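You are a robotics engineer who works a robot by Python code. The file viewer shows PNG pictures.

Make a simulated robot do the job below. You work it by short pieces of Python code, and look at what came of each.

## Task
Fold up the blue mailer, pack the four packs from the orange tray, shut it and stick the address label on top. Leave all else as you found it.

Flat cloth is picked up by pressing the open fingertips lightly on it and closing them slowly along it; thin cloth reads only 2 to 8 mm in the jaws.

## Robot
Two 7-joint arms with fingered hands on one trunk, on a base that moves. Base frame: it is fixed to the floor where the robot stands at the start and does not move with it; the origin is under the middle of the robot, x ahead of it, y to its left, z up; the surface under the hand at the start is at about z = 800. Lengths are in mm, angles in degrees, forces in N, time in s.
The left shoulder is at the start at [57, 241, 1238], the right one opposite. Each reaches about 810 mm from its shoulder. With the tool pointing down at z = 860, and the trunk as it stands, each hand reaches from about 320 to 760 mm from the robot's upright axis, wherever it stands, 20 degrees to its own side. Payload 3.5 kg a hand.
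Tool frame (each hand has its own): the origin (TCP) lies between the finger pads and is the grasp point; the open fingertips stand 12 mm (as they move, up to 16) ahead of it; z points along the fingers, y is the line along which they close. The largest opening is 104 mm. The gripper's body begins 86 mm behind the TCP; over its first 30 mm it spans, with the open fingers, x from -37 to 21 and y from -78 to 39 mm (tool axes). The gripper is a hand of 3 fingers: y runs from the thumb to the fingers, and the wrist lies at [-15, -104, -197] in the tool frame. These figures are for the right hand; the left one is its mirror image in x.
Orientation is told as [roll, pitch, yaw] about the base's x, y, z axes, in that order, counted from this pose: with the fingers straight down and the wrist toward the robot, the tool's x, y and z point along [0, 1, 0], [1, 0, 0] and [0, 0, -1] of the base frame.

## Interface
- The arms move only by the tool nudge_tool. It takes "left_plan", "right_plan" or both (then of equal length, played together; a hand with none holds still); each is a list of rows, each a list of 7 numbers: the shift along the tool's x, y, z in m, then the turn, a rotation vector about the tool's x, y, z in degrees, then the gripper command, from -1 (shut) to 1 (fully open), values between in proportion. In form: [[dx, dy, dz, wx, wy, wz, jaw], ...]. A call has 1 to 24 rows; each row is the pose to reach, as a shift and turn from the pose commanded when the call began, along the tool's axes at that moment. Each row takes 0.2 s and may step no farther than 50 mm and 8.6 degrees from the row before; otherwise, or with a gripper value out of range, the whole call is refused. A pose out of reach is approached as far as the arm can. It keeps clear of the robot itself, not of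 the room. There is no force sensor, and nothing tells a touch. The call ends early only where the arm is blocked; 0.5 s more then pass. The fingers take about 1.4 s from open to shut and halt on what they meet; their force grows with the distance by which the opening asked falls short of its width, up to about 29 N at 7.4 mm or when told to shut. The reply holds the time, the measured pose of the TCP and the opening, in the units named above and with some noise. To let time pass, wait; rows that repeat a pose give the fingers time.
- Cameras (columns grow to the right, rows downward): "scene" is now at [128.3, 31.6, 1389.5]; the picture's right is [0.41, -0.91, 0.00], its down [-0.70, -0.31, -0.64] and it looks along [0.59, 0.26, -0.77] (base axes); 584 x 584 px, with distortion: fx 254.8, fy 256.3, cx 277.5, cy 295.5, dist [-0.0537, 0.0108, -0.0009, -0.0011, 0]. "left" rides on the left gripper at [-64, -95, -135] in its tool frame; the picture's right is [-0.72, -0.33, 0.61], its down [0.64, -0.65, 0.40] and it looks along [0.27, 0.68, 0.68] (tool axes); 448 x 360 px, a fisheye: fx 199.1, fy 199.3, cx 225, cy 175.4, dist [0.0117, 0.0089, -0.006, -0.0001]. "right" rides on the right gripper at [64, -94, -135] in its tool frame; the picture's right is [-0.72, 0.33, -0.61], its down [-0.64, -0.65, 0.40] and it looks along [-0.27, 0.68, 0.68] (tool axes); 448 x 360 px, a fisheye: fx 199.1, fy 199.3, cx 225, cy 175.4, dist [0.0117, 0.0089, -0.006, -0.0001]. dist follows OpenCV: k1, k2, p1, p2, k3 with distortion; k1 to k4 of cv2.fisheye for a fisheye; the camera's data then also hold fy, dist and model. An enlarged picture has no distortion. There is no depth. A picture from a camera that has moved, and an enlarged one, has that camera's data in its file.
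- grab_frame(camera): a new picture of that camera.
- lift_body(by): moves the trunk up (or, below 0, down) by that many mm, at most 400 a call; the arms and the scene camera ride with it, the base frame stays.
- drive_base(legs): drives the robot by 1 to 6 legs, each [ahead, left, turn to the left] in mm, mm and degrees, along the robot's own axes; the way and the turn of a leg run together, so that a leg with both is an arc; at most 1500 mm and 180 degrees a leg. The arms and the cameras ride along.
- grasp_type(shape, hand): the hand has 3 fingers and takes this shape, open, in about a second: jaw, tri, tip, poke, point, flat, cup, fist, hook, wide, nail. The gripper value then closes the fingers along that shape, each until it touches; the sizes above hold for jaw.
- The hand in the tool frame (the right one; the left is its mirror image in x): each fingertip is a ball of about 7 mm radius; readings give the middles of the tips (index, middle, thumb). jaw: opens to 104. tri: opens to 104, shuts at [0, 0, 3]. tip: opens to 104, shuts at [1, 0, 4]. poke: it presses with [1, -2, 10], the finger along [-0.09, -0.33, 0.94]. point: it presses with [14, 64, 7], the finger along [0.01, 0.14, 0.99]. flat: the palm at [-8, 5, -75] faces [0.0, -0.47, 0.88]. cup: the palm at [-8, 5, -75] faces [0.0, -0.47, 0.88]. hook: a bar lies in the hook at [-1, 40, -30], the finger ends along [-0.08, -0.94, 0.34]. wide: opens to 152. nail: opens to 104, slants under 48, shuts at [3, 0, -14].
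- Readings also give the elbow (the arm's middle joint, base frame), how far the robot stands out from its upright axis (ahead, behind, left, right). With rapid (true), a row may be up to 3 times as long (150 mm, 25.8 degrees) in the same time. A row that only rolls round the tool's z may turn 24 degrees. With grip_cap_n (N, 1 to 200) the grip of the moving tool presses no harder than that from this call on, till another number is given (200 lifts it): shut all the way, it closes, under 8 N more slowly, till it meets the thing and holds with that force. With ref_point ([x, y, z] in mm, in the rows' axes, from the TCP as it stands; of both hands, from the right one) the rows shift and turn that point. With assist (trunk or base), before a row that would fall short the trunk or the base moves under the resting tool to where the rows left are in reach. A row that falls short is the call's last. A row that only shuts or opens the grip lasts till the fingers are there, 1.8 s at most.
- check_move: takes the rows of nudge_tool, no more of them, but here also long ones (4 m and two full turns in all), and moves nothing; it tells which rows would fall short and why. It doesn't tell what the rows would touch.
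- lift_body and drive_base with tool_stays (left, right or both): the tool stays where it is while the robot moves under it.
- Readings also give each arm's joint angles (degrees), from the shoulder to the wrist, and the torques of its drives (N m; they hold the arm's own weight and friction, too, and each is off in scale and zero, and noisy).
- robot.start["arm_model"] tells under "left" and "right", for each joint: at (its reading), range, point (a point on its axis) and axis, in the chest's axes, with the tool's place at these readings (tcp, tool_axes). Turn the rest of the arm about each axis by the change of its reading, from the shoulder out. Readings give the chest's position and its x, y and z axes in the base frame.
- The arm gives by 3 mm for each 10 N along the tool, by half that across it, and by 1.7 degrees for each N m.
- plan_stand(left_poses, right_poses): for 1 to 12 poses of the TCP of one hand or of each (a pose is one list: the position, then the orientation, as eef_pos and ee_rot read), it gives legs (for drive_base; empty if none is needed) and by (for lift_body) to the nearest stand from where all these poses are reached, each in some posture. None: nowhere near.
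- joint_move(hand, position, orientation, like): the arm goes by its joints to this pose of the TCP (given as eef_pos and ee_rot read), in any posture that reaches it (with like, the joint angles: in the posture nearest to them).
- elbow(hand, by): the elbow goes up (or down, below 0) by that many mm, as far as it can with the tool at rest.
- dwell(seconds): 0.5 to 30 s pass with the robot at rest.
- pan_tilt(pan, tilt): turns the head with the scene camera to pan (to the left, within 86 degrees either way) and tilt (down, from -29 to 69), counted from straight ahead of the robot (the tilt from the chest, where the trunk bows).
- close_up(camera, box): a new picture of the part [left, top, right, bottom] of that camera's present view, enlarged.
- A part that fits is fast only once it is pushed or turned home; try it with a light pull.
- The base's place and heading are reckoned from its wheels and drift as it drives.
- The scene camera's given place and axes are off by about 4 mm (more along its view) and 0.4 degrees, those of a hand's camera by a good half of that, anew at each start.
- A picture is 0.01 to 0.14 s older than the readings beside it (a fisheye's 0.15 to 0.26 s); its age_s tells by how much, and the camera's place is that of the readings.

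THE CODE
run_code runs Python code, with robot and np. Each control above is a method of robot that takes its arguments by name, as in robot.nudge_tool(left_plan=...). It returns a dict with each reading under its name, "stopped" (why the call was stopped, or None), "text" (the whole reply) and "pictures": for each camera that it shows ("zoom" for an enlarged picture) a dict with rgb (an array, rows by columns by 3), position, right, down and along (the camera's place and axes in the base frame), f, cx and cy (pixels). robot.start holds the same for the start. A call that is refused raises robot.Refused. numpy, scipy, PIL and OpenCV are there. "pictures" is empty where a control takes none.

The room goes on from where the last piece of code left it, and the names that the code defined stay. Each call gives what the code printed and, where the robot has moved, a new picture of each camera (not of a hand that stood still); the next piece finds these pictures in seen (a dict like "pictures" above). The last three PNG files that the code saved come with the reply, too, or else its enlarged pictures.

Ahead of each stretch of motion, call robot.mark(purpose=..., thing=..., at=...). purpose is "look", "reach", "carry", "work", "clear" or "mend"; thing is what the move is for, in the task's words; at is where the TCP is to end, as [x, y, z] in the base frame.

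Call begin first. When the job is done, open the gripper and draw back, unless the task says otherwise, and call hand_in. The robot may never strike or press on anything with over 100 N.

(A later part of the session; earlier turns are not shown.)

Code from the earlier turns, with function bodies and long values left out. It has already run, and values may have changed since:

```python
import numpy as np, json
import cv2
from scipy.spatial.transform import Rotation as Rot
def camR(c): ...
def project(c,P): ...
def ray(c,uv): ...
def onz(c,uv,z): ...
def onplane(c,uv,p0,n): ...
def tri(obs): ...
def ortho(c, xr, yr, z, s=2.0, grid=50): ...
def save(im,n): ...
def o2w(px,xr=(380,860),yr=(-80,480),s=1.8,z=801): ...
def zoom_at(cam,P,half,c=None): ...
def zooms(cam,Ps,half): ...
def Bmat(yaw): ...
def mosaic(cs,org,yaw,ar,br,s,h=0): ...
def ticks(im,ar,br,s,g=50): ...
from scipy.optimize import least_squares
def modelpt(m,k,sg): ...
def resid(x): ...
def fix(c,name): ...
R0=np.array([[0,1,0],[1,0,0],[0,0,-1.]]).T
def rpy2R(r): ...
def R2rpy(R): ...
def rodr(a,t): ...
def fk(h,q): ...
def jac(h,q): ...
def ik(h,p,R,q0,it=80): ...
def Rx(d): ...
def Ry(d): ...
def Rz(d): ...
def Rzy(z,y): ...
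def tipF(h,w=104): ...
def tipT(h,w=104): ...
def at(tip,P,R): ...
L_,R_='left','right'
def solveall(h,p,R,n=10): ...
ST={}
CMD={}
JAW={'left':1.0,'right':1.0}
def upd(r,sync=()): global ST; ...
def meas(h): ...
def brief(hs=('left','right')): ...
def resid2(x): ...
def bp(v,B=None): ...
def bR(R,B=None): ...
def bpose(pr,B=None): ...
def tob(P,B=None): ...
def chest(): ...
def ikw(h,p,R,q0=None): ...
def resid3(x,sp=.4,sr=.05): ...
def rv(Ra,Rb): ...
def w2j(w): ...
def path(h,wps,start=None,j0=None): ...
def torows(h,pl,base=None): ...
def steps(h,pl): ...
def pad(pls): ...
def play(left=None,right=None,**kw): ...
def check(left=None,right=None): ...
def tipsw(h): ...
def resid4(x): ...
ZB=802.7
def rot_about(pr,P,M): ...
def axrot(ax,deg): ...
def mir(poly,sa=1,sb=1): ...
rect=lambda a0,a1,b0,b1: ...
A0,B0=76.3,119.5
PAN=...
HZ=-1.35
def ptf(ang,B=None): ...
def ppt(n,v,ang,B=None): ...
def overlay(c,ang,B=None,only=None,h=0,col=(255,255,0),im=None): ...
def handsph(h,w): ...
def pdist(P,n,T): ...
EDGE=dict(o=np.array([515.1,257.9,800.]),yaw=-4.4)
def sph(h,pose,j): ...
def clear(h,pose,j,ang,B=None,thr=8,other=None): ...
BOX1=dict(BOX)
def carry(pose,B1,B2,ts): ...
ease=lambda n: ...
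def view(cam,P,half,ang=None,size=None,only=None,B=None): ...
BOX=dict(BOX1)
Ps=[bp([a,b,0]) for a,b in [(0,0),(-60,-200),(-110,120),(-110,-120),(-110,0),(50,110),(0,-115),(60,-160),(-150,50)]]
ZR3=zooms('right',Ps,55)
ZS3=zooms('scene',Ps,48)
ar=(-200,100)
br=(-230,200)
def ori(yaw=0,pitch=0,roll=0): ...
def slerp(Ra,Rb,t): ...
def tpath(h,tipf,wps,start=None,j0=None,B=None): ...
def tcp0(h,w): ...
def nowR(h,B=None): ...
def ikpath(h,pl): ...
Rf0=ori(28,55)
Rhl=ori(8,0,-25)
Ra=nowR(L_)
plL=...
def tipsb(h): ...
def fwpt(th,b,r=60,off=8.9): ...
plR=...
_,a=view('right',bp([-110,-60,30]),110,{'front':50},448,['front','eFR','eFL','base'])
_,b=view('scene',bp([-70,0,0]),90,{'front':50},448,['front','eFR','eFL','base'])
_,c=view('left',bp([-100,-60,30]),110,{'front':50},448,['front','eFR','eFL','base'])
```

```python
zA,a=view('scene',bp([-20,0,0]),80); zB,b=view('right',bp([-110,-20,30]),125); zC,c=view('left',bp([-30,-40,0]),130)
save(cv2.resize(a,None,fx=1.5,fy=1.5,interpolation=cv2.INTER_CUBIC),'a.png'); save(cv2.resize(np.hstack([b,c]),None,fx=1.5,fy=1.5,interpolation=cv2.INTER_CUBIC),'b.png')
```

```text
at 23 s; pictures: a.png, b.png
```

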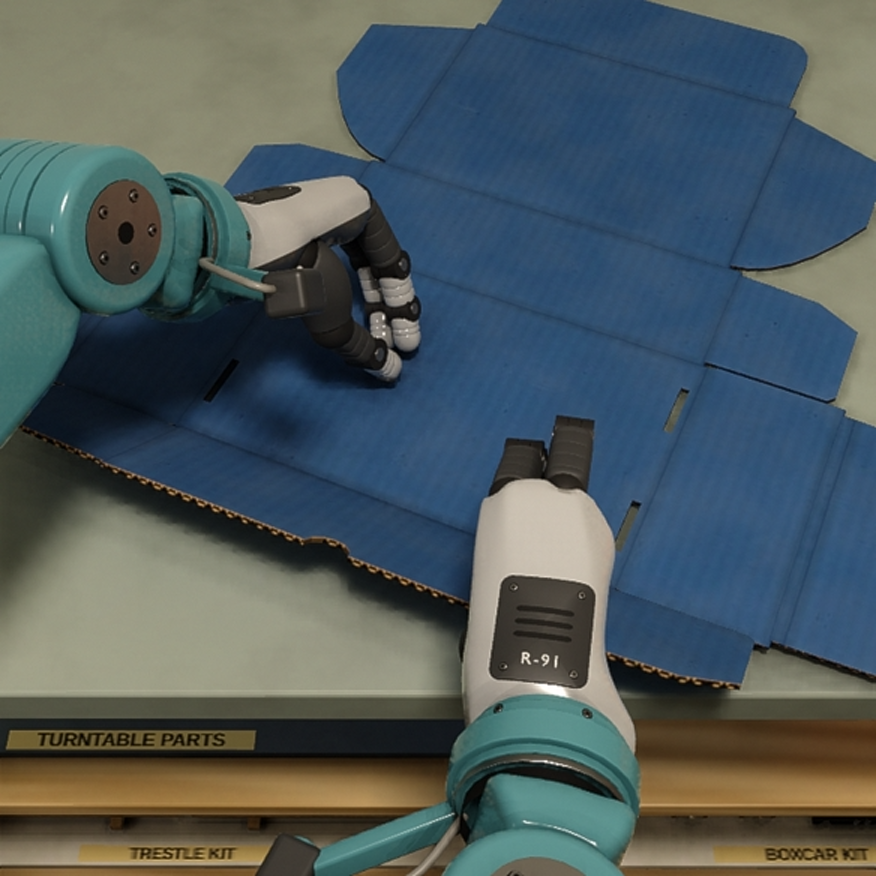

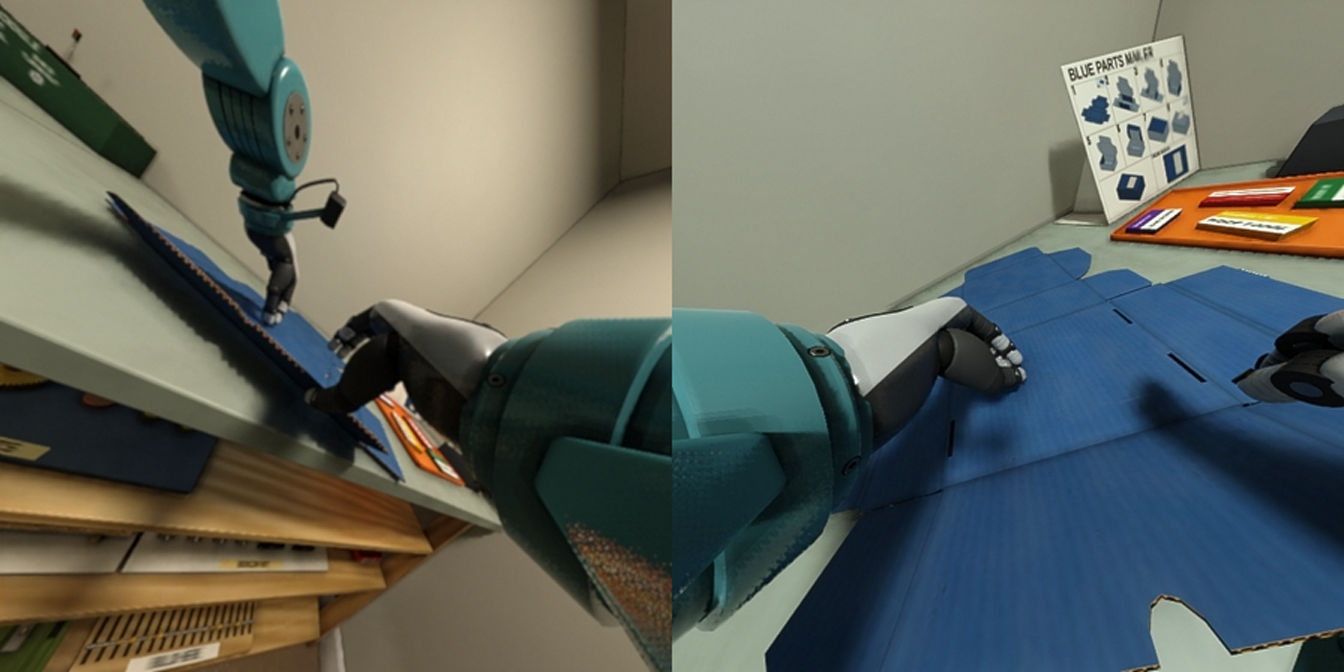

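```python
def ptf(ang,B=None):
    B=B or BOX; T={}
    for n,(par,pt,ax,poly) in PAN.items():
        if par is None:
            M=Ry(-ang.get('tilt',0))@Rx(ang.get('roll',0)); e=np.array([ang.get('edge',-33),0,-2.7]); Y=Rz(B['yaw'])
            M2=Rz(ang.get('dyaw',0))
            T[n]=(Y@M2@M,B['o']+Y@(np.array([ang.get('da',0),ang.get('db',0),ang.get('dh',0)])+M2@(e-M@e)))
        else:
            Rp,tp=T[par]; M=axrot(ax,ang.get(n,0)); e=np.array([*pt,HZ]); T[n]=(Rp@M,tp+Rp@(e-M@e))
    return T
def fit(picks,free,ang0,prior=None,quiet=False):
    """picks: (cam,(u,v),panel,(a,b[,h]))"""
    prior=prior or {}
    def res(x,raw=False):
        A={**ang0,**dict(zip(free,x))}; T=ptf(A); r=[]
        for c,uv,n,v in picks:
            P=T[n][0]@np.array((*v,0)[:3],float)+T[n][1]; d=ray(c,[uv])[0]; r.append(np.cross(P-c['position'],d))
        if raw: return np.linalg.norm(r,axis=1)
        return np.r_[np.ravel(r),[(A[k]-ang0.get(k,0))/prior.get(k,60) for k in free]]
    s=least_squares(res,[ang0.get(k,0) for k in free],loss='soft_l1'); sd=np.sqrt(np.diag(np.linalg.pinv(s.jac.T@s.jac)))
    if not quiet: print({k:f'{v:.1f}±{e:.1f}' for k,v,e in zip(free,s.x,sd)}); print('res',res(s.x,True).round(1))
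    return {**ang0,**dict(zip(free,s.x))}
def PK(c,lst,k=1,off=(0,0)): return [(c,((u-off[0])/k,(v-off[1])/k),n,p) for (u,v),n,p in lst]
pk=PK(zA,[((221,380),'base',(-40.4,114)),((677,410),'base',(40.4,-114)),((628,526),'base',(-40.4,-114)),((706,364),'base',(76.3,-118)),((731,267),'back',(151.5,-109.8)),((385,161),'back',(151.5,109.8)),((479,25),'lid',(300,109.8)),((796,109),'lid',(300,-109.8)),((302,541),'front',(-150.8,10.5)),((350,558),'front',(-150.8,-10.5)),((741,684),'eFR',(-133,-189.4)),((845,410),'oR',(77.5,-195.8)),((768,645),'oR',(-77.5,-195.8)),((174,424),'base',(-76.3,118))],1.5)+PK(zC,[((280,438),'base',(-40.4,114)),((515,367),'base',(-40.4,-114)),((451,316),'base',(40.4,-114)),((495,598),'front',(-140.3,0)),((558,649),'front',(-150.8,-10.5)),((574,405),'base',(-76.3,-118)),((270,491),'base',(-76.3,118))],1.5)
ANG=fit(pk,['da','db','dh','dyaw','tilt','roll','front','back','lid','eFR','oR'],{'edge':0,'front':40})
T=ptf(ANG)
for n,v in (('base',(-76,119,0)),('base',(-76,-119,0)),('base',(76,119,0)),('base',(76,-119,0)),('back',(151,0,0)),('lid',(300,0,0)),('front',(-150.8,-100,0))): print(n,v,tob(T[n][0]@np.array(v,float)+T[n][1]).round(1))
```

```text
{'da': '5.8±0.4', 'db': '0.4±0.3', 'dh': '4.2±0.7', 'dyaw': '0.2±0.1', 'tilt': '-2.9±0.6', 'roll': '-0.2±0.3', 'front': '34.3±1.1', 'back': '3.9±1.8', 'lid': '-1.7±1.7', 'eFR': '1.4±1.2', 'oR': '-0.0±1.2'}
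res [0.6 0.2 0.3 1.3 0.6 0.6 0.6 1.  1.4 1.4 0.7 0.8 0.9 3.4 1.5 0.4 1.  1.5
 1.4 1.1 0.4]
base (-76, 119, 0) [-70.4 119.2   7.6]
base (-76, -119, 0) [ -69.6 -118.8    8.5]
base (76, 119, 0) [ 8.150e+01  1.196e+02 -1.000e-01]
base (76, -119, 0) [  82.2 -118.4    0.7]
back (151, 0, 0) [156.7   0.9   1.6]
lid (300, 0, 0) [305.8   1.3  -0. ]
front (-150.8, -100, 0) [-128.6  -99.9   53.2]
at 23 s; pictures: none, as the robot has not moved
```

```python
BOX=dict(o=bp([5.8,0.4,0]),yaw=BOX['yaw']+0.2)
seq=[(52,-70,ori(13,33),2),(70,-40,ori(10,22),3),(90,-20,ori(8,10),3),(114,-20,ori(8,0),4)]
plR=tpath(R_,tipT,[(fwpt(t,b,60),R,None,n) for t,b,R,n in seq])
plL=path(L_,[(CMD[L_][0],None,None,2),(CMD[L_][0]+[0,0,-4.5],None,None,4)])
ths=np.interp(np.arange(1,13),np.cumsum([0]+[s[3] for s in seq]),[40]+[s[0] for s in seq])
for i,(p,R,j) in enumerate(plR): print(i,clear(R_,(p,R),j,{'front':ths[i]},None,8,(*meas(L_),JAW[L_])),clear(L_,meas(L_),JAW[L_],{'front':ths[i]},None,15))
check(plL,plR)
```

```text
0 ['front:th -3'] ['base:midTip 5', 'table:midTip 8']
1 ['front:th 0'] ['base:midTip 5', 'table:midTip 8']
2 ['front:thTip 1'] ['base:midTip 5', 'table:midTip 8']
3 ['front:thTip 1'] ['base:midTip 5', 'table:midTip 8']
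4 ['front:thTip 1'] ['base:midTip 5', 'table:midTip 8']
5 ['front:thTip 0', 'hand:palm 3'] ['base:midTip 5', 'table:midTip 8']
6 ['front:thTip 0', 'hand:palm -5'] ['base:midTip 5', 'table:midTip 8']
7 ['front:thTip 1', 'hand:palm -11'] ['base:midTip 5', 'table:midTip 8']
8 ['front:thTip 1', 'hand:palm -12'] ['base:midTip 5', 'table:midTip 8']
9 ['front:thTip 0', 'hand:palm -13'] ['base:midTip 5', 'front:th 10', 'table:midTip 8']
10 ['front:thTip 0', 'hand:palm -10'] ['base:midTip 5', 'front:th 5', 'table:midTip 8']
11 ['front:thTip 1', 'hand:cam -6'] ['base:midTip 5', 'front:th 1', 'table:midTip 8']
left steps [1.8 0. ] 12
right steps [12.2  4.1] 12
every row is in reach
left fingertips at the last pose, as now bent (base frame): [[710.0, 265.0, 809.0], [718.0, 278.0, 801.0], [694.0, 277.0, 807.0]]
right fingertips at the last pose, as now bent (base frame): [[688.0, 237.0, 859.0], [682.0, 221.0, 859.0], [624.0, 254.0, 860.0]]
at 23 s; pictures: scene
```

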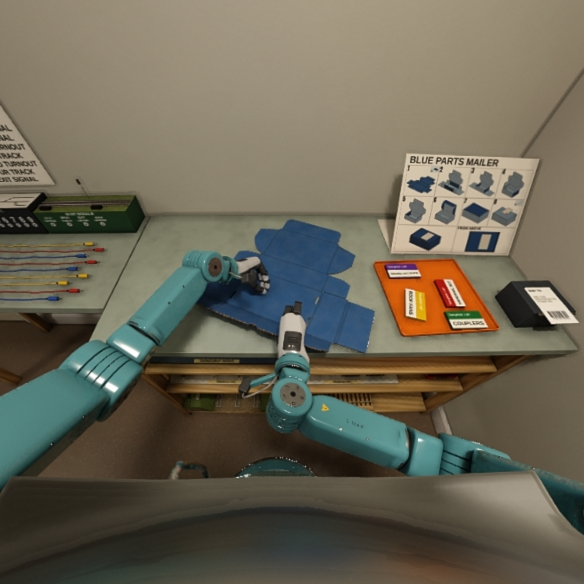

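```python
seq=[(52,-72,ori(15,33,4),2),(70,-45,ori(16,22,10),3),(90,-25,ori(18,10,14),3),(114,-25,ori(18,0,15),4)]
plR=tpath(R_,tipT,[(fwpt(t,b,60),R,None,n) for t,b,R,n in seq])
tm=np.array([11,9,3.8]); tipM=lambda h,w:tm
Pm=tob(CMD[L_][0]+CMD[L_][1]@tm); print(Pm)
plL=tpath(L_,tipM,[(Pm+[0,0,-1],ori(0,0,-23),None,3),(Pm+[0,0,-4.5],ori(-14,0,-20),None,5)]); plL+=[plL[-1]]*4
for i,(p,R,j) in enumerate(plR):
    l=(plL[i][0]+[0,0,8],*plL[i][1:])
    print(i,clear(R_,(p,R),j,{'front':ths[i]},None,10,l),clear(L_,l[:2],l[2],{'front':ths[i]},None,15))
check(plL,plR); ikpath(L_,plL); ikpath(R_,plR)
```

```text
[ 8.30289853 45.0743856   3.23585244]
0 ['front:th -3'] ['base:midTip 4', 'table:midTip 7']
1 ['front:th 0'] ['base:midTip 4', 'table:midTip 7']
2 ['front:th 1'] ['base:midTip 4', 'table:midTip 6']
3 ['front:thTip 1'] ['base:midTip 3', 'table:midTip 6']
4 ['front:thTip 1'] ['base:midTip 2', 'table:midTip 5']
5 ['front:thTip 0'] ['base:midTip 2', 'table:midTip 4']
6 ['front:thTip 0'] ['base:midTip 1', 'table:midTip 4']
7 ['front:thTip 1'] ['base:midTip 0', 'table:midTip 3']
8 ['front:thTip 1'] ['base:midTip 0', 'table:midTip 3']
9 ['front:thTip 0'] ['base:midTip 0', 'front:th 14', 'table:midTip 3']
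10 ['front:thTip 0'] ['base:midTip 0', 'front:th 8', 'table:midTip 3']
11 ['front:thTip 0'] ['base:midTip 0', 'front:th 3', 'table:midTip 3']
left steps [1.1 2.9] 12
right steps [11.7  4.3] 12
every row is in reach
left fingertips at the last pose, as now bent (base frame): [[704.0, 267.0, 808.0], [717.0, 277.0, 801.0], [694.0, 284.0, 806.0]]
right fingertips at the last pose, as now bent (base frame): [[687.0, 244.0, 860.0], [684.0, 228.0, 856.0], [622.0, 249.0, 860.0]]
left ik worst err 0 min margin 31 end q [58, 8, -54, 41, 77, -48, -22]
right ik worst err 0 min margin 29 end q [51, 14, -64, 87, 16, -70, 75]
at 23 s; pictures: scene
```

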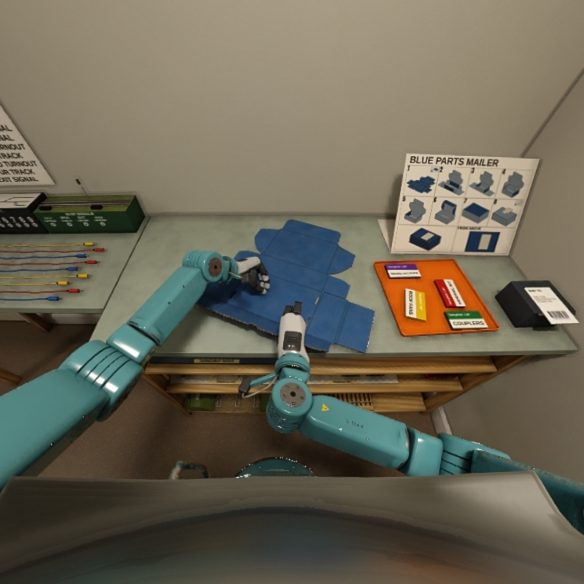

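```python
robot.mark(purpose="work",thing="front wall of the blue mailer",at=plR[-1][0].tolist())
play(plL[:8],plR[:8]); brief(); tipsb(L_); tipsb(R_)
ANG={'front':90}
zA,a=view('scene',bp([-10,0,0]),80,ANG); zC,c=view('left',bp([-50,-40,20]),110,ANG,584)
save(np.hstack([a,c]),'a.png')
```

```text
left pos [706.  276.8 818.7] rot [-19.8, -1.1, -41.6] w 3.2 err [ 4.2 -2.8  9.9] [-0.6 -1.   0. ] q [54, 4, -36, 41, 62, -54, -24]
right pos [628.6 256.6 871.6] rot [14.1, -9.8, -9.3] w 49.2 err [-1.8  0.8  2.7] [0.1 0.2 0.4] q [34, 8, -52, 97, -7, -73, 66]
t 24.9 stopped None
left tips [[8.8, 29.3, 14.6], [12.6, 45.0, 8.4], [-7.2, 39.6, 12.6]] local [[-5.9, 8.3, 3.8], [11.4, 8.1, 4.1], [0.4, -9.7, 3.3]] tq [5.58, 0.84, -0.33, -0.6, -0.82, -1.62, -0.09]
right tips [[-28.7, 0.4, 71.8], [-23.5, -14.7, 68.0], [-86.3, -25.3, 61.1]] local [[5.7, 31.9, 4.1], [-10.7, 31.4, 3.8], [-0.3, -31.8, 2.4]] tq [12.67, -2.08, 2.7, 5.82, -1.15, 0.95, 0.12]
at 25 s; pictures: scene, right, left, a.png
```

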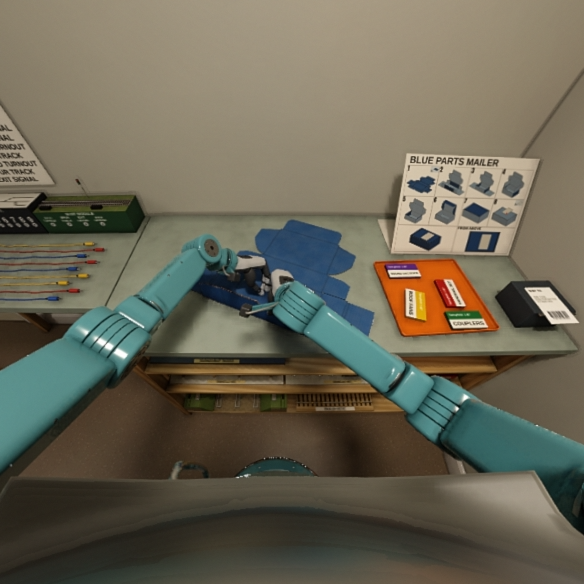

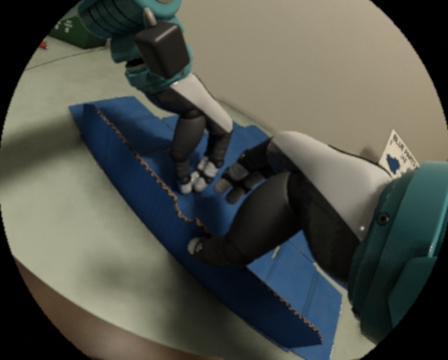

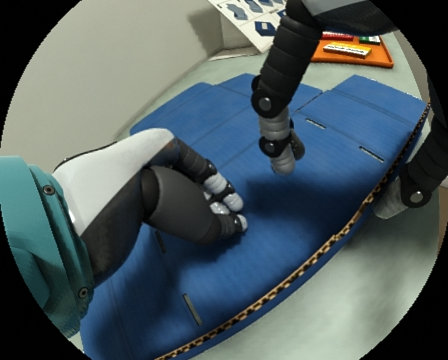

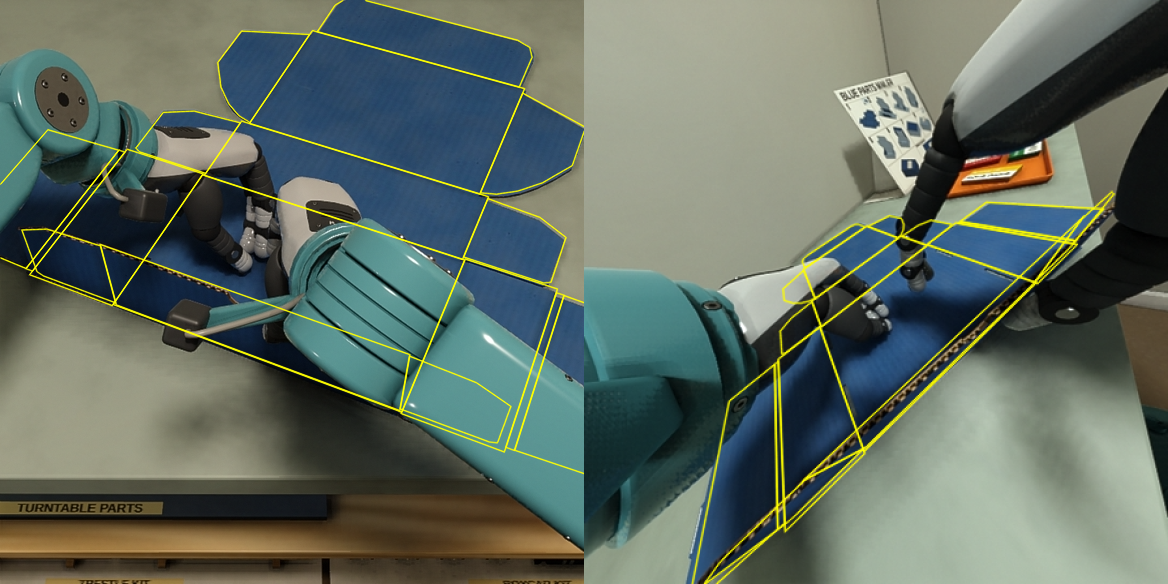

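```python
play(None,plR[8:]+[plR[-1]]); tipsb(R_)
ANG={'front':112}
_,a=view('scene',bp([-30,60,30]),55,ANG,448,['front','eFL','base'])
plR=tpath(R_,tipT,[(fwpt(90,-25,59),ori(14,3,14),54,3),([-116,-25,50],ori(8,3,12),62,3)])
play(None,plR); brief(); tipsb(R_)
ANG={'front':90}
zA,b=view('scene',bp([-30,60,30]),55,ANG,448,['front','eFL','base']); zC,c=view('left',bp([-70,-20,40]),80,ANG,448,['front','eFR','base'])
save(np.hstack([a,b,c]),'a.png')
```

```text
right tips [[-1.7, 2.4, 59.0], [2.8, -12.9, 54.9], [-61.8, -22.2, 58.9]] local [[5.7, 31.9, 4.1], [-10.7, 31.4, 3.8], [1.2, -32.9, 3.1]] tq [14.49, -1.44, 2.91, 4.45, -1.22, 0.75, -0.06]
left pos [706.7 277.2 818.4] rot [-19.9, -1.1, -41.6] w 3.4 err [ 4.9 -2.4  9.6] [-0.7 -0.9  0. ] q [54, 4, -36, 42, 62, -54, -24]
right pos [607.7 261.4 857. ] rot [12.1, -3.0, -19.5] w 64.0 err [-0.2 -1.2  0.3] [ 0.1 -0.   0.1] q [34, 3, -52, 94, -10, -84, 72]
t 28.9 stopped None
right tips [[-41.4, -9.1, 53.6], [-39.1, -25.4, 50.0], [-116.9, -26.0, 50.3]] local [[6.2, 37.5, 4.1], [-10.6, 37.3, 4.1], [0.5, -39.7, 2.1]] tq [10.9, -3.14, 1.87, 5.17, -0.71, 0.48, 0.02]
at 29 s; pictures: scene, right, a.png
```

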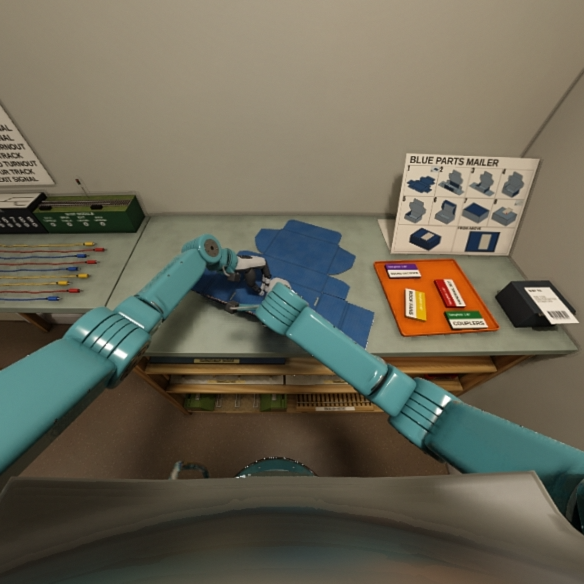

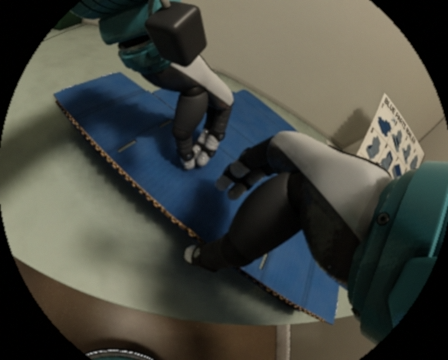

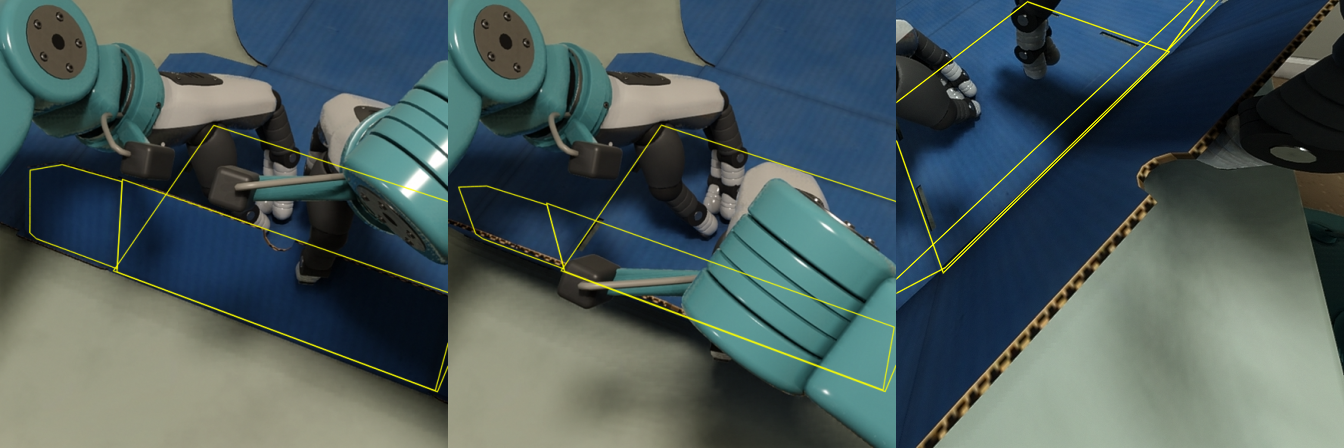

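```python
_,a=view('right',tipsw(R_)[2],40,None,448); zC,c=view('left',bp([-110,-10,55]),45,None,448); zB,b=view('right',bp([-110,90,55]),70,None,448)
save(np.hstack([a,c,b]),'a.png')
```

```text
at 29 s; pictures: a.png
```

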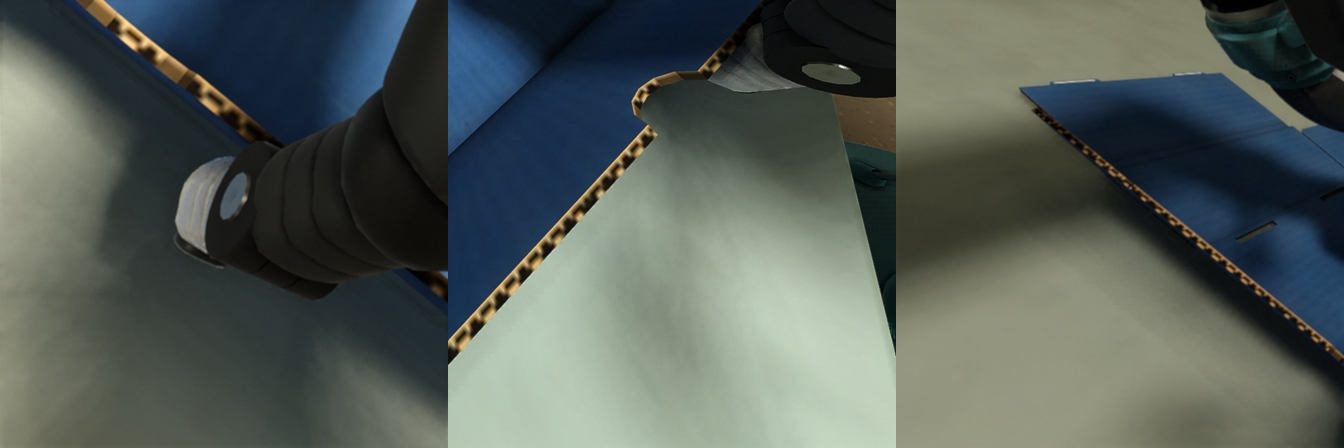

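```python
p,R=CMD[R_]
play(None,[(p,R,1.0)]); brief(['right']); tipsb(R_)
zC,c=view('left',bp([-110,-10,45]),70,None,448); zA,a=view('scene',bp([-80,120,30]),45,None,448); zB,b=view('right',bp([-110,0,50]),70,None,448)
for th,col in ((40,(255,0,0)),(50,(255,255,0)),(60,(0,255,0))):
    for z,im in ((zC,c),(zB,b)): overlay(z,{'front':th},None,['front'],col=col,im=im)
save(np.hstack([a,c,b]),'a.png')
```

```text
right pos [607.9 261.3 856.9] rot [12.1, -3.0, -19.5] w 101.0 err [-0.  -1.3  0.2] [ 0.1 -0.   0.1] q [34, 3, -52, 94, -10, -84, 72]
t 30.0 stopped None
right tips [[-20.5, -6.7, 55.6], [-17.2, -22.7, 51.7], [-136.5, -28.9, 49.6]] local [[5.9, 58.4, 3.0], [-10.9, 59.1, 3.4], [0.5, -59.8, 1.6]] tq [11.05, -3.8, 1.33, 5.27, -0.56, 0.37, 0.01]
at 30 s; pictures: scene, right, a.png
```

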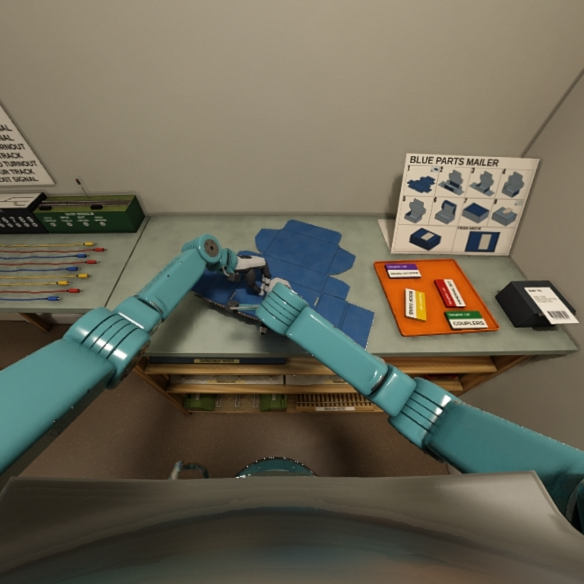

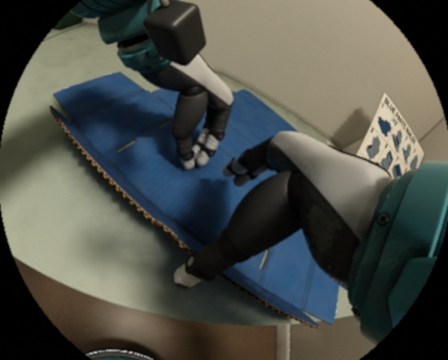

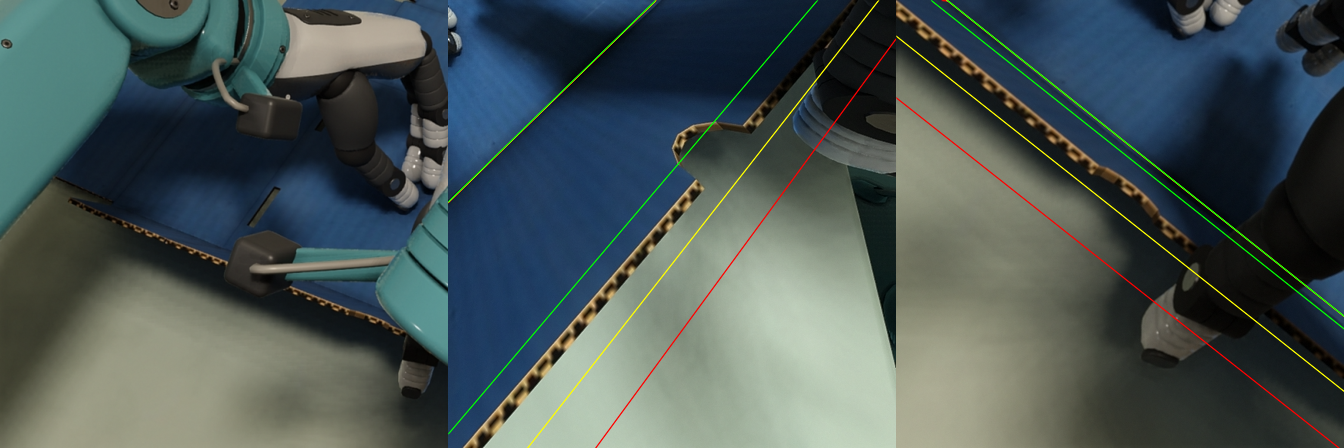

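```python
Rp=ori(0,34,38); Pp=fwpt(56,0,52,0)
plR=tpath(R_,tcp0,[(np.array(Pp)+[-2,-6,4],slerp(nowR(R_),Rp,.7),52,4),(Pp,Rp,34,3)])
for i,(p,R,j) in enumerate(plR): print(i,clear(R_,(p,R),j,{'front':56},None,10,(*meas(L_),JAW[L_])))
BOX1=dict(BOX); BOX2=dict(o=np.array([563.5,248.3,ZB]),yaw=-4.4)
dr=[(p+[0,0,1.5*min(1,(i+1)/2)],R,-1.0) for i,(p,R) in enumerate(carry(plR[-1][:2],BOX1,BOX2,ease(14)))]
check(None,plR+dr); ikpath(R_,plR+dr)
print((dr[-1][0]+dr[-1][1]@np.array([-15,-104,-197])).round())
```

```text
0 []
1 []
2 []
3 []
4 []
5 []
6 []
right steps [13.4  6.9] 21
every row is in reach
right fingertips at the last pose, as now bent (base frame): [[507.0, 259.0, 881.0], [513.0, 245.0, 872.0], [410.0, 262.0, 813.0]]
right ik worst err 0 min margin 27 end q [-17, 16, -35, 113, -54, -11, 85]
[281. 137. 909.]
at 30 s; pictures: scene
```

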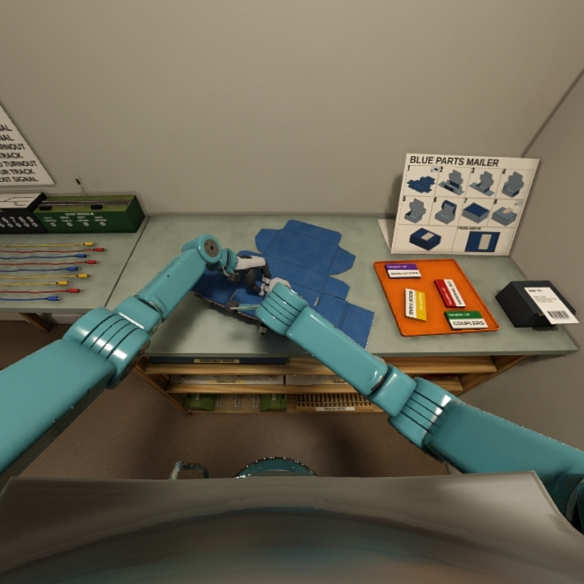

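```python
robot.mark(purpose="reach",thing="front wall of the blue mailer",at=plR[-1][0].tolist())
pL,RL=CMD[L_]
plL=path(L_,[(pL+[0,0,1],RL,None,2),(pL+bR(np.eye(3))@[5,25,45],RL,None,5)])
play(plL+[plL[-1]],plR+[(*plR[-1][:2],-1.0)]); brief(); tipsb(R_)
ANG={'front':56}
_,a=view('right',bp(Pp),50,None,448); _,b=view('scene',bp([30,0,0]),100,ANG,448); save(np.hstack([a,b]),'a.png')
```

```text
left pos [717.9 298.7 853.4] rot [-20.1, 0.0, -41.6] w 3.5 err [ 0.  -0.7 -0.4] [-0.1  0.1  0. ] q [56, 7, -35, 46, 62, -60, -21]
right pos [593.8 292.8 845. ] rot [37.7, -33.8, -27.9] w 0.0 err [ 0.8 -0.3  0.5] [-0.1  0.3 -0.4] q [20, 8, -65, 89, -63, -58, 117]
t 34.1 stopped None
right tips [[-101.3, 6.7, 44.8], [-97.4, -7.3, 37.9], [-110.7, 1.8, 36.9]] local [[5.4, 4.0, 3.8], [-10.5, 3.5, 1.5], [0.7, -8.2, 1.8]] tq [6.86, -3.24, 0.5, 6.15, -0.85, 0.05, 0.01]
at 34 s; pictures: scene, right, left, a.png
```

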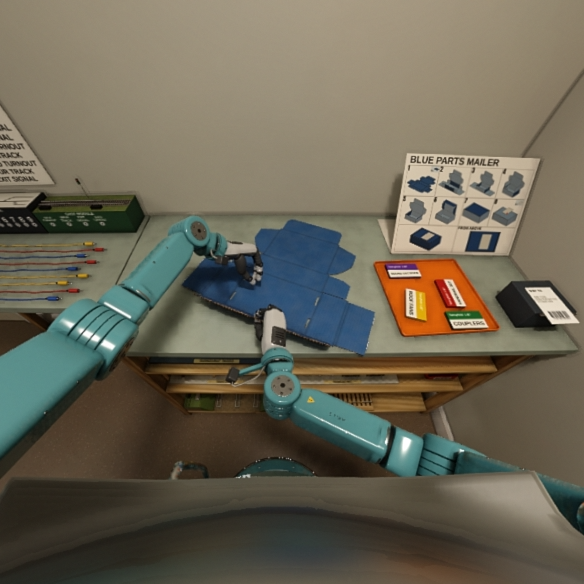

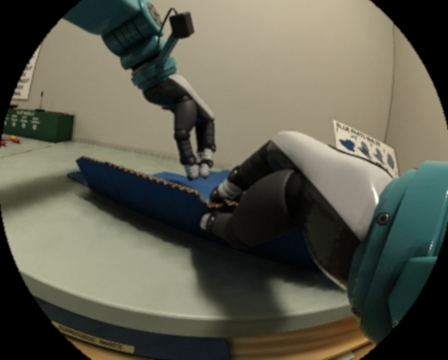

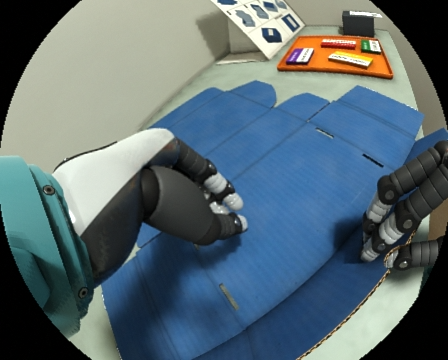

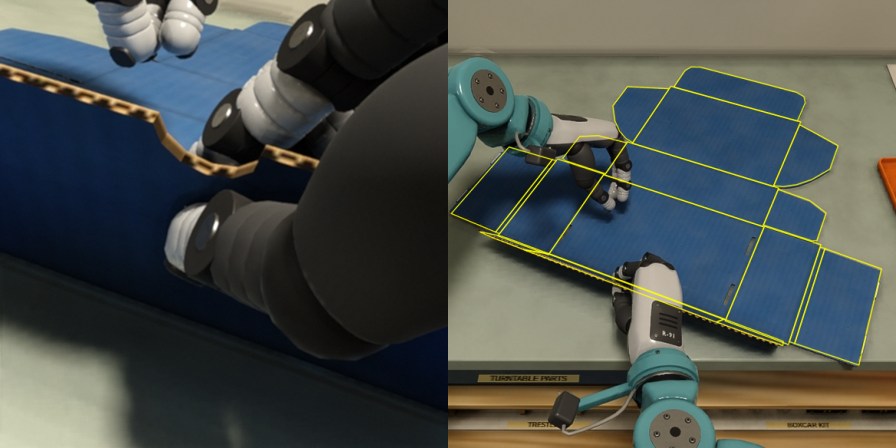

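```python
LOG=[]
def upd(r,sync=()):
    global ST
    if 'left_eef_pos' in r: ST=r; LOG.append({k:v for k,v in r.items() if k not in('pictures','text')})
    for h in sync: CMD[h]=meas(h)
    return r
upd(ST)
dr=[(p+[0,0,1.5*min(1,(i+1)/2)],R,-1.0) for i,(p,R) in enumerate(carry(CMD[R_],BOX1,BOX2,ease(14)))]
plL=tpath(L_,tcp0,[([32,62,32],ori(-65,0,0),None,14)],B=BOX2)
robot.mark(purpose="carry",thing="blue mailer",at=dr[-1][0].tolist())
play(plL,dr); brief()
BOX=dict(BOX2); ANG={'front':56}
zA,a=view('scene',bp([40,0,0]),120,ANG); zC,c=view('left',bp([0,-30,0]),100,ANG,584); save(np.hstack([a,c]),'a.png')
```

```text
left pos [599.9 307.1 834.3] rot [-0.1, 0.0, -69.5] w 3.5 err [-0.3 -0.6 -0.4] [-0.   0.1 -0.1] q [41, 22, -46, 88, 54, -65, -26]
right pos [459.7 255.  846.8] rot [38.0, -33.9, -4.6] w 0.0 err [ 1.3 -1.4  0.8] [ 0.   0.1 -0.2] q [12, 35, -73, 114, -67, -43, 122]
t 37.4 stopped None
at 37 s; pictures: scene, right, left, a.png
```

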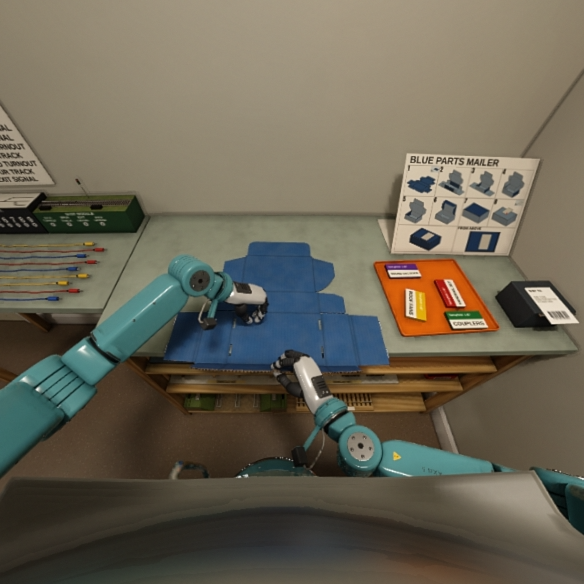

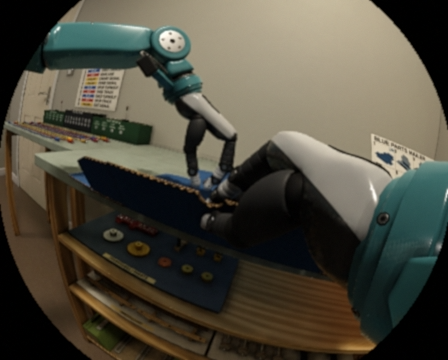

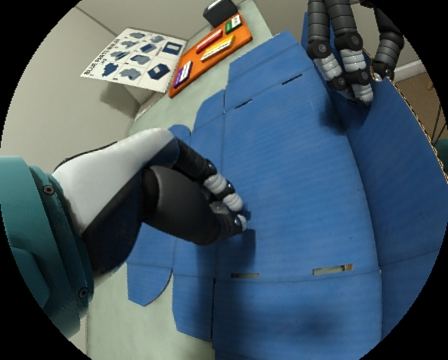

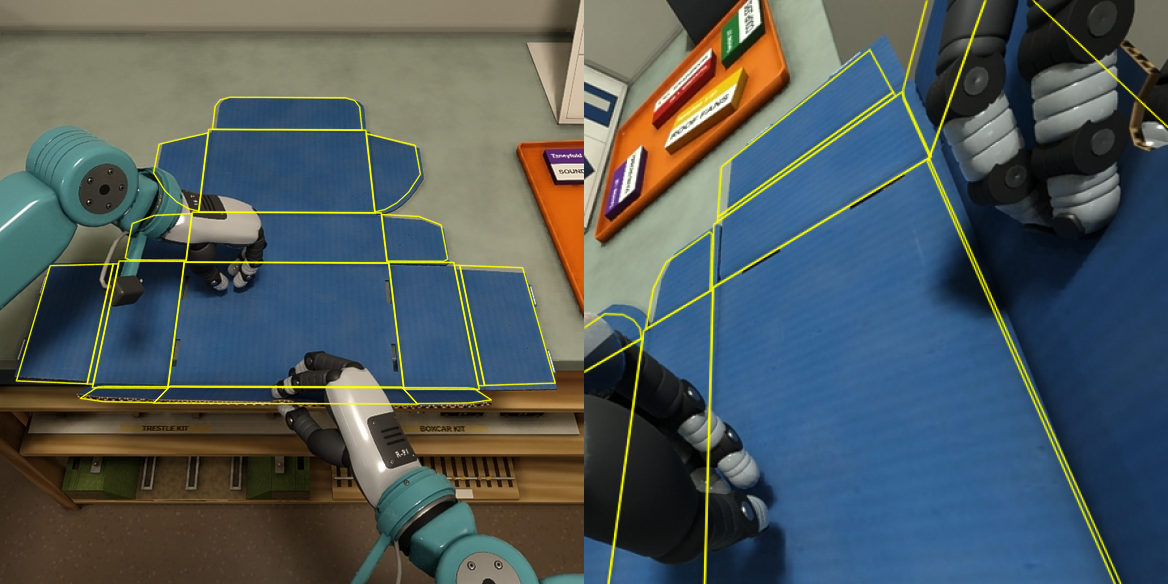

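```python
from scipy.ndimage import map_coordinates, gaussian_filter
EDG=[]
def addedge(n,p,q,step=7):
    p=np.array(p,float); q=np.array(q,float); L=np.linalg.norm(q-p)
    if L<8: return
    t=(q-p)/L; nr=np.array([t[1],-t[0]]); poly=np.array(PAN[n][3],np.float32); m=(p+q)/2+nr
    if cv2.pointPolygonTest(poly,(float(m[0]),float(m[1])),False)>0: nr=-nr
    for s in np.linspace(3,L-3,max(1,int(L/step))):
        P=p+t*s
        if n=='front' and abs(P[1])<14: continue
        if n[0]=='i' and abs(P[1])>270 and 24<abs(P[0])<57: continue
        EDG.append((n,P,nr))
for n,(par,pt,ax,poly) in PAN.items():
    E=list(zip(poly,poly[1:]+poly[:1]))
    for p,q in E:
        if n in('base','back','lid') or n[0]=='s': continue
        if n=='front' and not(p[0]==q[0]==-150.8): continue
        if n=='tuck' and p[0]==q[0]==300: continue
        if n[0] in 'ed' and abs(p[1])<118 and abs(q[1])<118: continue
        if n[0]=='o' and p[1]==q[1]: continue
        if n[0]=='i' and abs(p[1])==abs(q[1])==202: continue
        addedge(n,p,q)
def occl(c,P,T,own):
    o=np.array(c['position']); D=P-o; L=np.linalg.norm(D,axis=1); D=D/L[:,None]; bad=np.zeros(len(P),bool)
    for n,(M,t) in T.items():
        lo=M.T@(o-t); ld=D@M; s=(HZ-lo[2])/np.where(np.abs(ld[:,2])<1e-6,1e-6,ld[:,2]); Q=lo+ld*s[:,None]; poly=np.array(PAN[n][3],np.float32)
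        for i in np.where((s>0)&(s<L-6)&(own!=n))[0]:
            if cv2.pointPolygonTest(poly,(float(Q[i,0]),float(Q[i,1])),True)>-4: bad[i]=True
    for h in (L_,R_):
        nm,C,r=sph(h,meas(h),ST[h+'_grip_width']/52-1); w=meas(h)[0]+meas(h)[1]@np.array([-15 if h==R_ else 15,-104,-197])
        fa=np.linspace(w,ST[h+'_elbow'],8); C=np.vstack([C,fa]); r=np.r_[r,[52]*8]
        for cc,rr in zip(C,r):
            v=cc-o
            if np.linalg.norm(v)<rr+25: continue
            s=D@v; bad|=(s>0)&(s<L)&(np.linalg.norm(v-D*s[:,None],axis=1)<rr+4)
    return bad
def blueness(c):
    if 'bl' not in c:
        f=gaussian_filter(c['rgb'].astype(float),(0.7,0.7,0)); c['bl']=(f[...,2]-f[...,0])/(f.sum(2)/3+12)
    return c['bl']
def track(cams,free,ang0,win=(10,5,3),prior=None,only=None,extra=(),quiet=False):
    A=dict(ang0); prior=prior or {}; ED=[e for e in EDG if only is None or e[0] in only]
    own=np.array([e[0] for e in ED]); L0=np.array([[*e[1],0] for e in ED]); N0=np.array([[*e[2],0] for e in ED])
    def world(T,own,L):
        out=np.zeros((len(L),3))
        for n in set(own): m=own==n; out[m]=L[m]@T[n][0].T+T[n][1]
        return out
    for W in win:
        T=ptf(A); M=[]
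        for c in cams:
            o=np.array(c['position']); L=L0.copy(); up=world(T,own,L0+[0,0,1])-world(T,own,L0); v=o-world(T,own,L0); dist=np.linalg.norm(v,axis=1); cs=(up*v).sum(1)/dist
            L[cs<0,2]=-2.7; P=world(T,own,L); uv=project(c,P); tg=project(c,world(T,own,L+np.cross([0,0,1],N0)))-uv; nn=project(c,world(T,own,L+N0))-uv
            n2=np.c_[tg[:,1],-tg[:,0]]; n2/=np.linalg.norm(n2,axis=1,keepdims=True)+1e-9; n2*=np.sign((n2*nn).sum(1))[:,None]
            ppm=c['f']/np.maximum((P-o)@np.array(c['along']),1); H_,W_=c['rgb'].shape[:2]
            ok=(uv[:,0]>8)&(uv[:,0]<W_-8)&(uv[:,1]>8)&(uv[:,1]<H_-8)&(np.abs(cs)>0.12)&~occl(c,P,T,own); bl=blueness(c)
            for i in np.where(ok)[0]:
                s=np.arange(-W*ppm[i],W*ppm[i],0.5); q=uv[i]+s[:,None]*n2[i]; b=map_coordinates(bl,[q[:,1],q[:,0]],order=1,mode='nearest')
                if len(b)<8: continue
                g=b[:-4]-b[4:]; g=np.where(b[:-4]>0.3,g,0)*np.exp(-0.5*(s[2:-2]/(1.2*W*ppm[i]))**2); k=g.argmax()
                if g[k]>0.16: M.append((c,i,L[i],q[k+2],n2[i],ppm[i]))
        grp={}
        for m in M: grp.setdefault(id(m[0]),[]).append(m)
        G=[(g[0][0],own[[m[1] for m in g]],*[np.array([m[k] for m in g]) for k in (2,3,4,5)]) for g in grp.values()]
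        def res(x,raw=False):
            A2={**ang0,**dict(zip(free,x))}; T=ptf(A2); r=[((project(c,world(T,ow,L))-q)*n2).sum(1)/ppm for c,ow,L,q,n2,ppm in G]
            if raw: return r
            ex=[3*np.cross(T[n][0]@np.array((*v,0)[:3],float)+T[n][1]-c['position'],ray(c,[uv])[0]) for c,uv,n,v in extra]
            return np.r_[np.concatenate(r+ex),[(A2[k]-ang0.get(k,0))/prior.get(k,15) for k in free]]
        s=least_squares(res,[A.get(k,0) for k in free],loss='cauchy',f_scale=max(1,W/4)); A={**ang0,**dict(zip(free,s.x))}
    sd=np.sqrt(np.diag(np.linalg.pinv(s.jac.T@s.jac)))
    if not quiet: print({k:f'{v:.1f}±{e:.1f}' for k,v,e in zip(free,s.x,sd)},[(len(r),round(float(np.median(np.abs(r))),2)) for r in res(s.x,True)])
    return A
def commit(A):
    global BOX
    BOX=dict(o=bp([A.get('da',0),A.get('db',0),0]),yaw=BOX['yaw']+A.get('dyaw',0))
    for k in('da','db','dyaw'): A.pop(k,None)
    print('BOX',BOX['o'].round(1),round(BOX['yaw'],2),'edge a',(-tob(BOX['o'],EDGE)[0]).round(1)); return A
cs=[view('scene',bp([a,b,0]),70)[0] for a,b in((0,150),(0,-150),(200,0))]
ANG=track(cs,['da','db','dyaw','front'],{'front':56,'edge':-48})
track([zC,view('left',bp([-30,170,0]),80)[0]],['da','db','dyaw','front'],{'front':56,'edge':-48})
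ANG=commit(ANG)
# gravity model for a force estimate
FREE={'right':[([77.4,10.8,-73.6,102.2,-143.3,100.6,-102.3],[14.7,-1.2,4.4,1.35,-0.67,-0.2,0.03]),([49,17,-56,92,33,-67,17],[13.81,-0.67,3.19,4.6,-0.06,0.48,0.01]),([-7,10,-44,90,-112,-45,115],[1.77,-1.5,-0.66,6.08,-0.58,-0.37,0.03]),([34,3,-52,94,-10,-84,72],[11.05,-3.8,1.33,5.27,-0.56,0.37,0.01]),([20,8,-65,89,-63,-58,117],[6.86,-3.24,0.5,6.15,-0.85,0.05,0.01]),(ST['right_joint angles'],ST['right_joint torques'])],
'left':[([-1,32.4,4.8,143.8,26.5,-95.9,23.1],[3.9,5.35,3.0,3.45,-0.2,0.57,0.04]),(LOG[0]['left_joint angles'],LOG[0]['left_joint torques']),(ST['left_joint angles'],ST['left_joint torques'])]}
def greg(h,q):
    p,R,P,A=fk(h,q); g=chest()[1].T@np.array([0,0,9.81]); pts=[(P[3],3),(P[5],5),(p+R@np.array([0,-60,-130]),7)]
    return np.array([[A[i]@np.cross((x-P[i])/1000,g) if i<k else 0 for x,k in pts] for i in range(7)])
def fitg():
    global GM
    X=np.vstack([greg(h,q) for h in FREE for q,t in FREE[h]]); y=np.concatenate([t for h in FREE for q,t in FREE[h]]); w=np.tile(1/np.array([.7,.7,.5,.5,.12,.12,.08]),len(y)//7)
    GM=np.linalg.lstsq(X*w[:,None],y*w,rcond=None)[0]; return (y-X@GM).reshape(-1,7).round(2)
print(fitg(),GM)
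def force(h,q=None,tq=None,tip=(0,0,5)):
    q=ST[h+'_joint angles'] if q is None else q; tq=ST[h+'_joint torques'] if tq is None else tq
    p,R,P,A=fk(h,q); x=p+R@np.array(tip,float); J=np.cross(A,(x-P)/1000); w=1/np.array([.7,.7,.5,.5,.12,.12,.08])
    f=np.linalg.lstsq(J*w[:,None],(np.array(tq)-greg(h,q)@GM)*w,rcond=None)[0]
    return (chest()[1]@f)   # force that the hand exerts, base frame
Y0=Rz(-27.7).T
for nm,h,q,t,tip in (('R 34',R_,[20,13,-69,103,-56,-81,81],[10.96,-3.8,2.67,6.53,-2.12,0.6,0.21],(0,-26,0)),('R 90',R_,[34,8,-52,97,-7,-73,66],[12.67,-2.08,2.7,5.82,-1.15,0.95,0.12],(0,-26,0)),('R 60',R_,[34,3,-52,94,-10,-84,72],[10.9,-3.14,1.87,5.17,-0.71,0.48,0.02],(0,-30,-10)),('L0',L_,[44,7,-35,60,44,-49,11],[8.78,-0.22,1.51,2.6,-0.05,-0.32,-0.1],(11,9,8)),('L34',L_,[44,7,-35,60,44,-49,12],[4.6,0.62,-0.42,-0.47,-0.22,-1.64,-0.15],(11,9,8)),('L90',L_,[54,4,-36,41,62,-54,-24],[5.58,0.84,-0.33,-0.6,-0.82,-1.62,-0.09],(11,9,8)),('Rdrag',R_,[38,32,-63,106,42,-55,-1],[7.38,1.9,0.82,2.03,0.47,-0.68,-0.03],(0,0,8))):
    print(nm,(Y0@force(h,q,t,tip)).round(1))
```

```text
{'da': '-2.1±0.2', 'db': '0.3±0.2', 'dyaw': '-1.2±0.0', 'front': '58.6±0.2'} [(50, 0.42), (90, 0.42), (109, 0.24)]
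{'da': '-3.2±0.2', 'db': '0.4±0.5', 'dyaw': '-2.0±0.0', 'front': '55.2±0.6'} [(74, 0.46), (19, 0.17)]
BOX [561.5 248.7 802.7] -5.6 edge a -46.9
[[ 1.01 -0.13 -1.33 -0.18 -0.17  0.06 -0.08]
 [ 1.39  0.26 -1.27  0.87 -0.06 -0.08 -0.1 ]
 [-0.22  0.39 -0.58  0.89 -0.09  0.05 -0.15]
 [ 0.87 -0.15 -1.16  0.59 -0.13 -0.13 -0.12]
 [ 0.04  0.33 -1.34  1.06 -0.13 -0.05 -0.17]
 [ 0.35 -0.59 -0.89  0.2  -0.18  0.02 -0.15]
 [-0.04  0.16  0.37  0.11 -0.11  0.02 -0.07]
 [-1.65  0.31  0.16  0.02 -0.08  0.07 -0.1 ]
 [-0.74 -0.41  0.36 -0.19  0.03  0.09 -0.12]] [2.68342284 0.47731437 1.22883421]
R 34 [2.3 1.7 5.8]
R 90 [ 2.3 -0.2  3.2]
R 60 [ 0.3 -1.1  1.6]
L0 [-0.4 -0.1 -6.9]
L34 [ -2.9  -1.3 -13.3]
L90 [ -4.8  -0.4 -13. ]
Rdrag [-1.9 -2.1 -6.6]
at 37 s; pictures: 261_zoom.png, 263_zoom.png, 265_zoom.png
```

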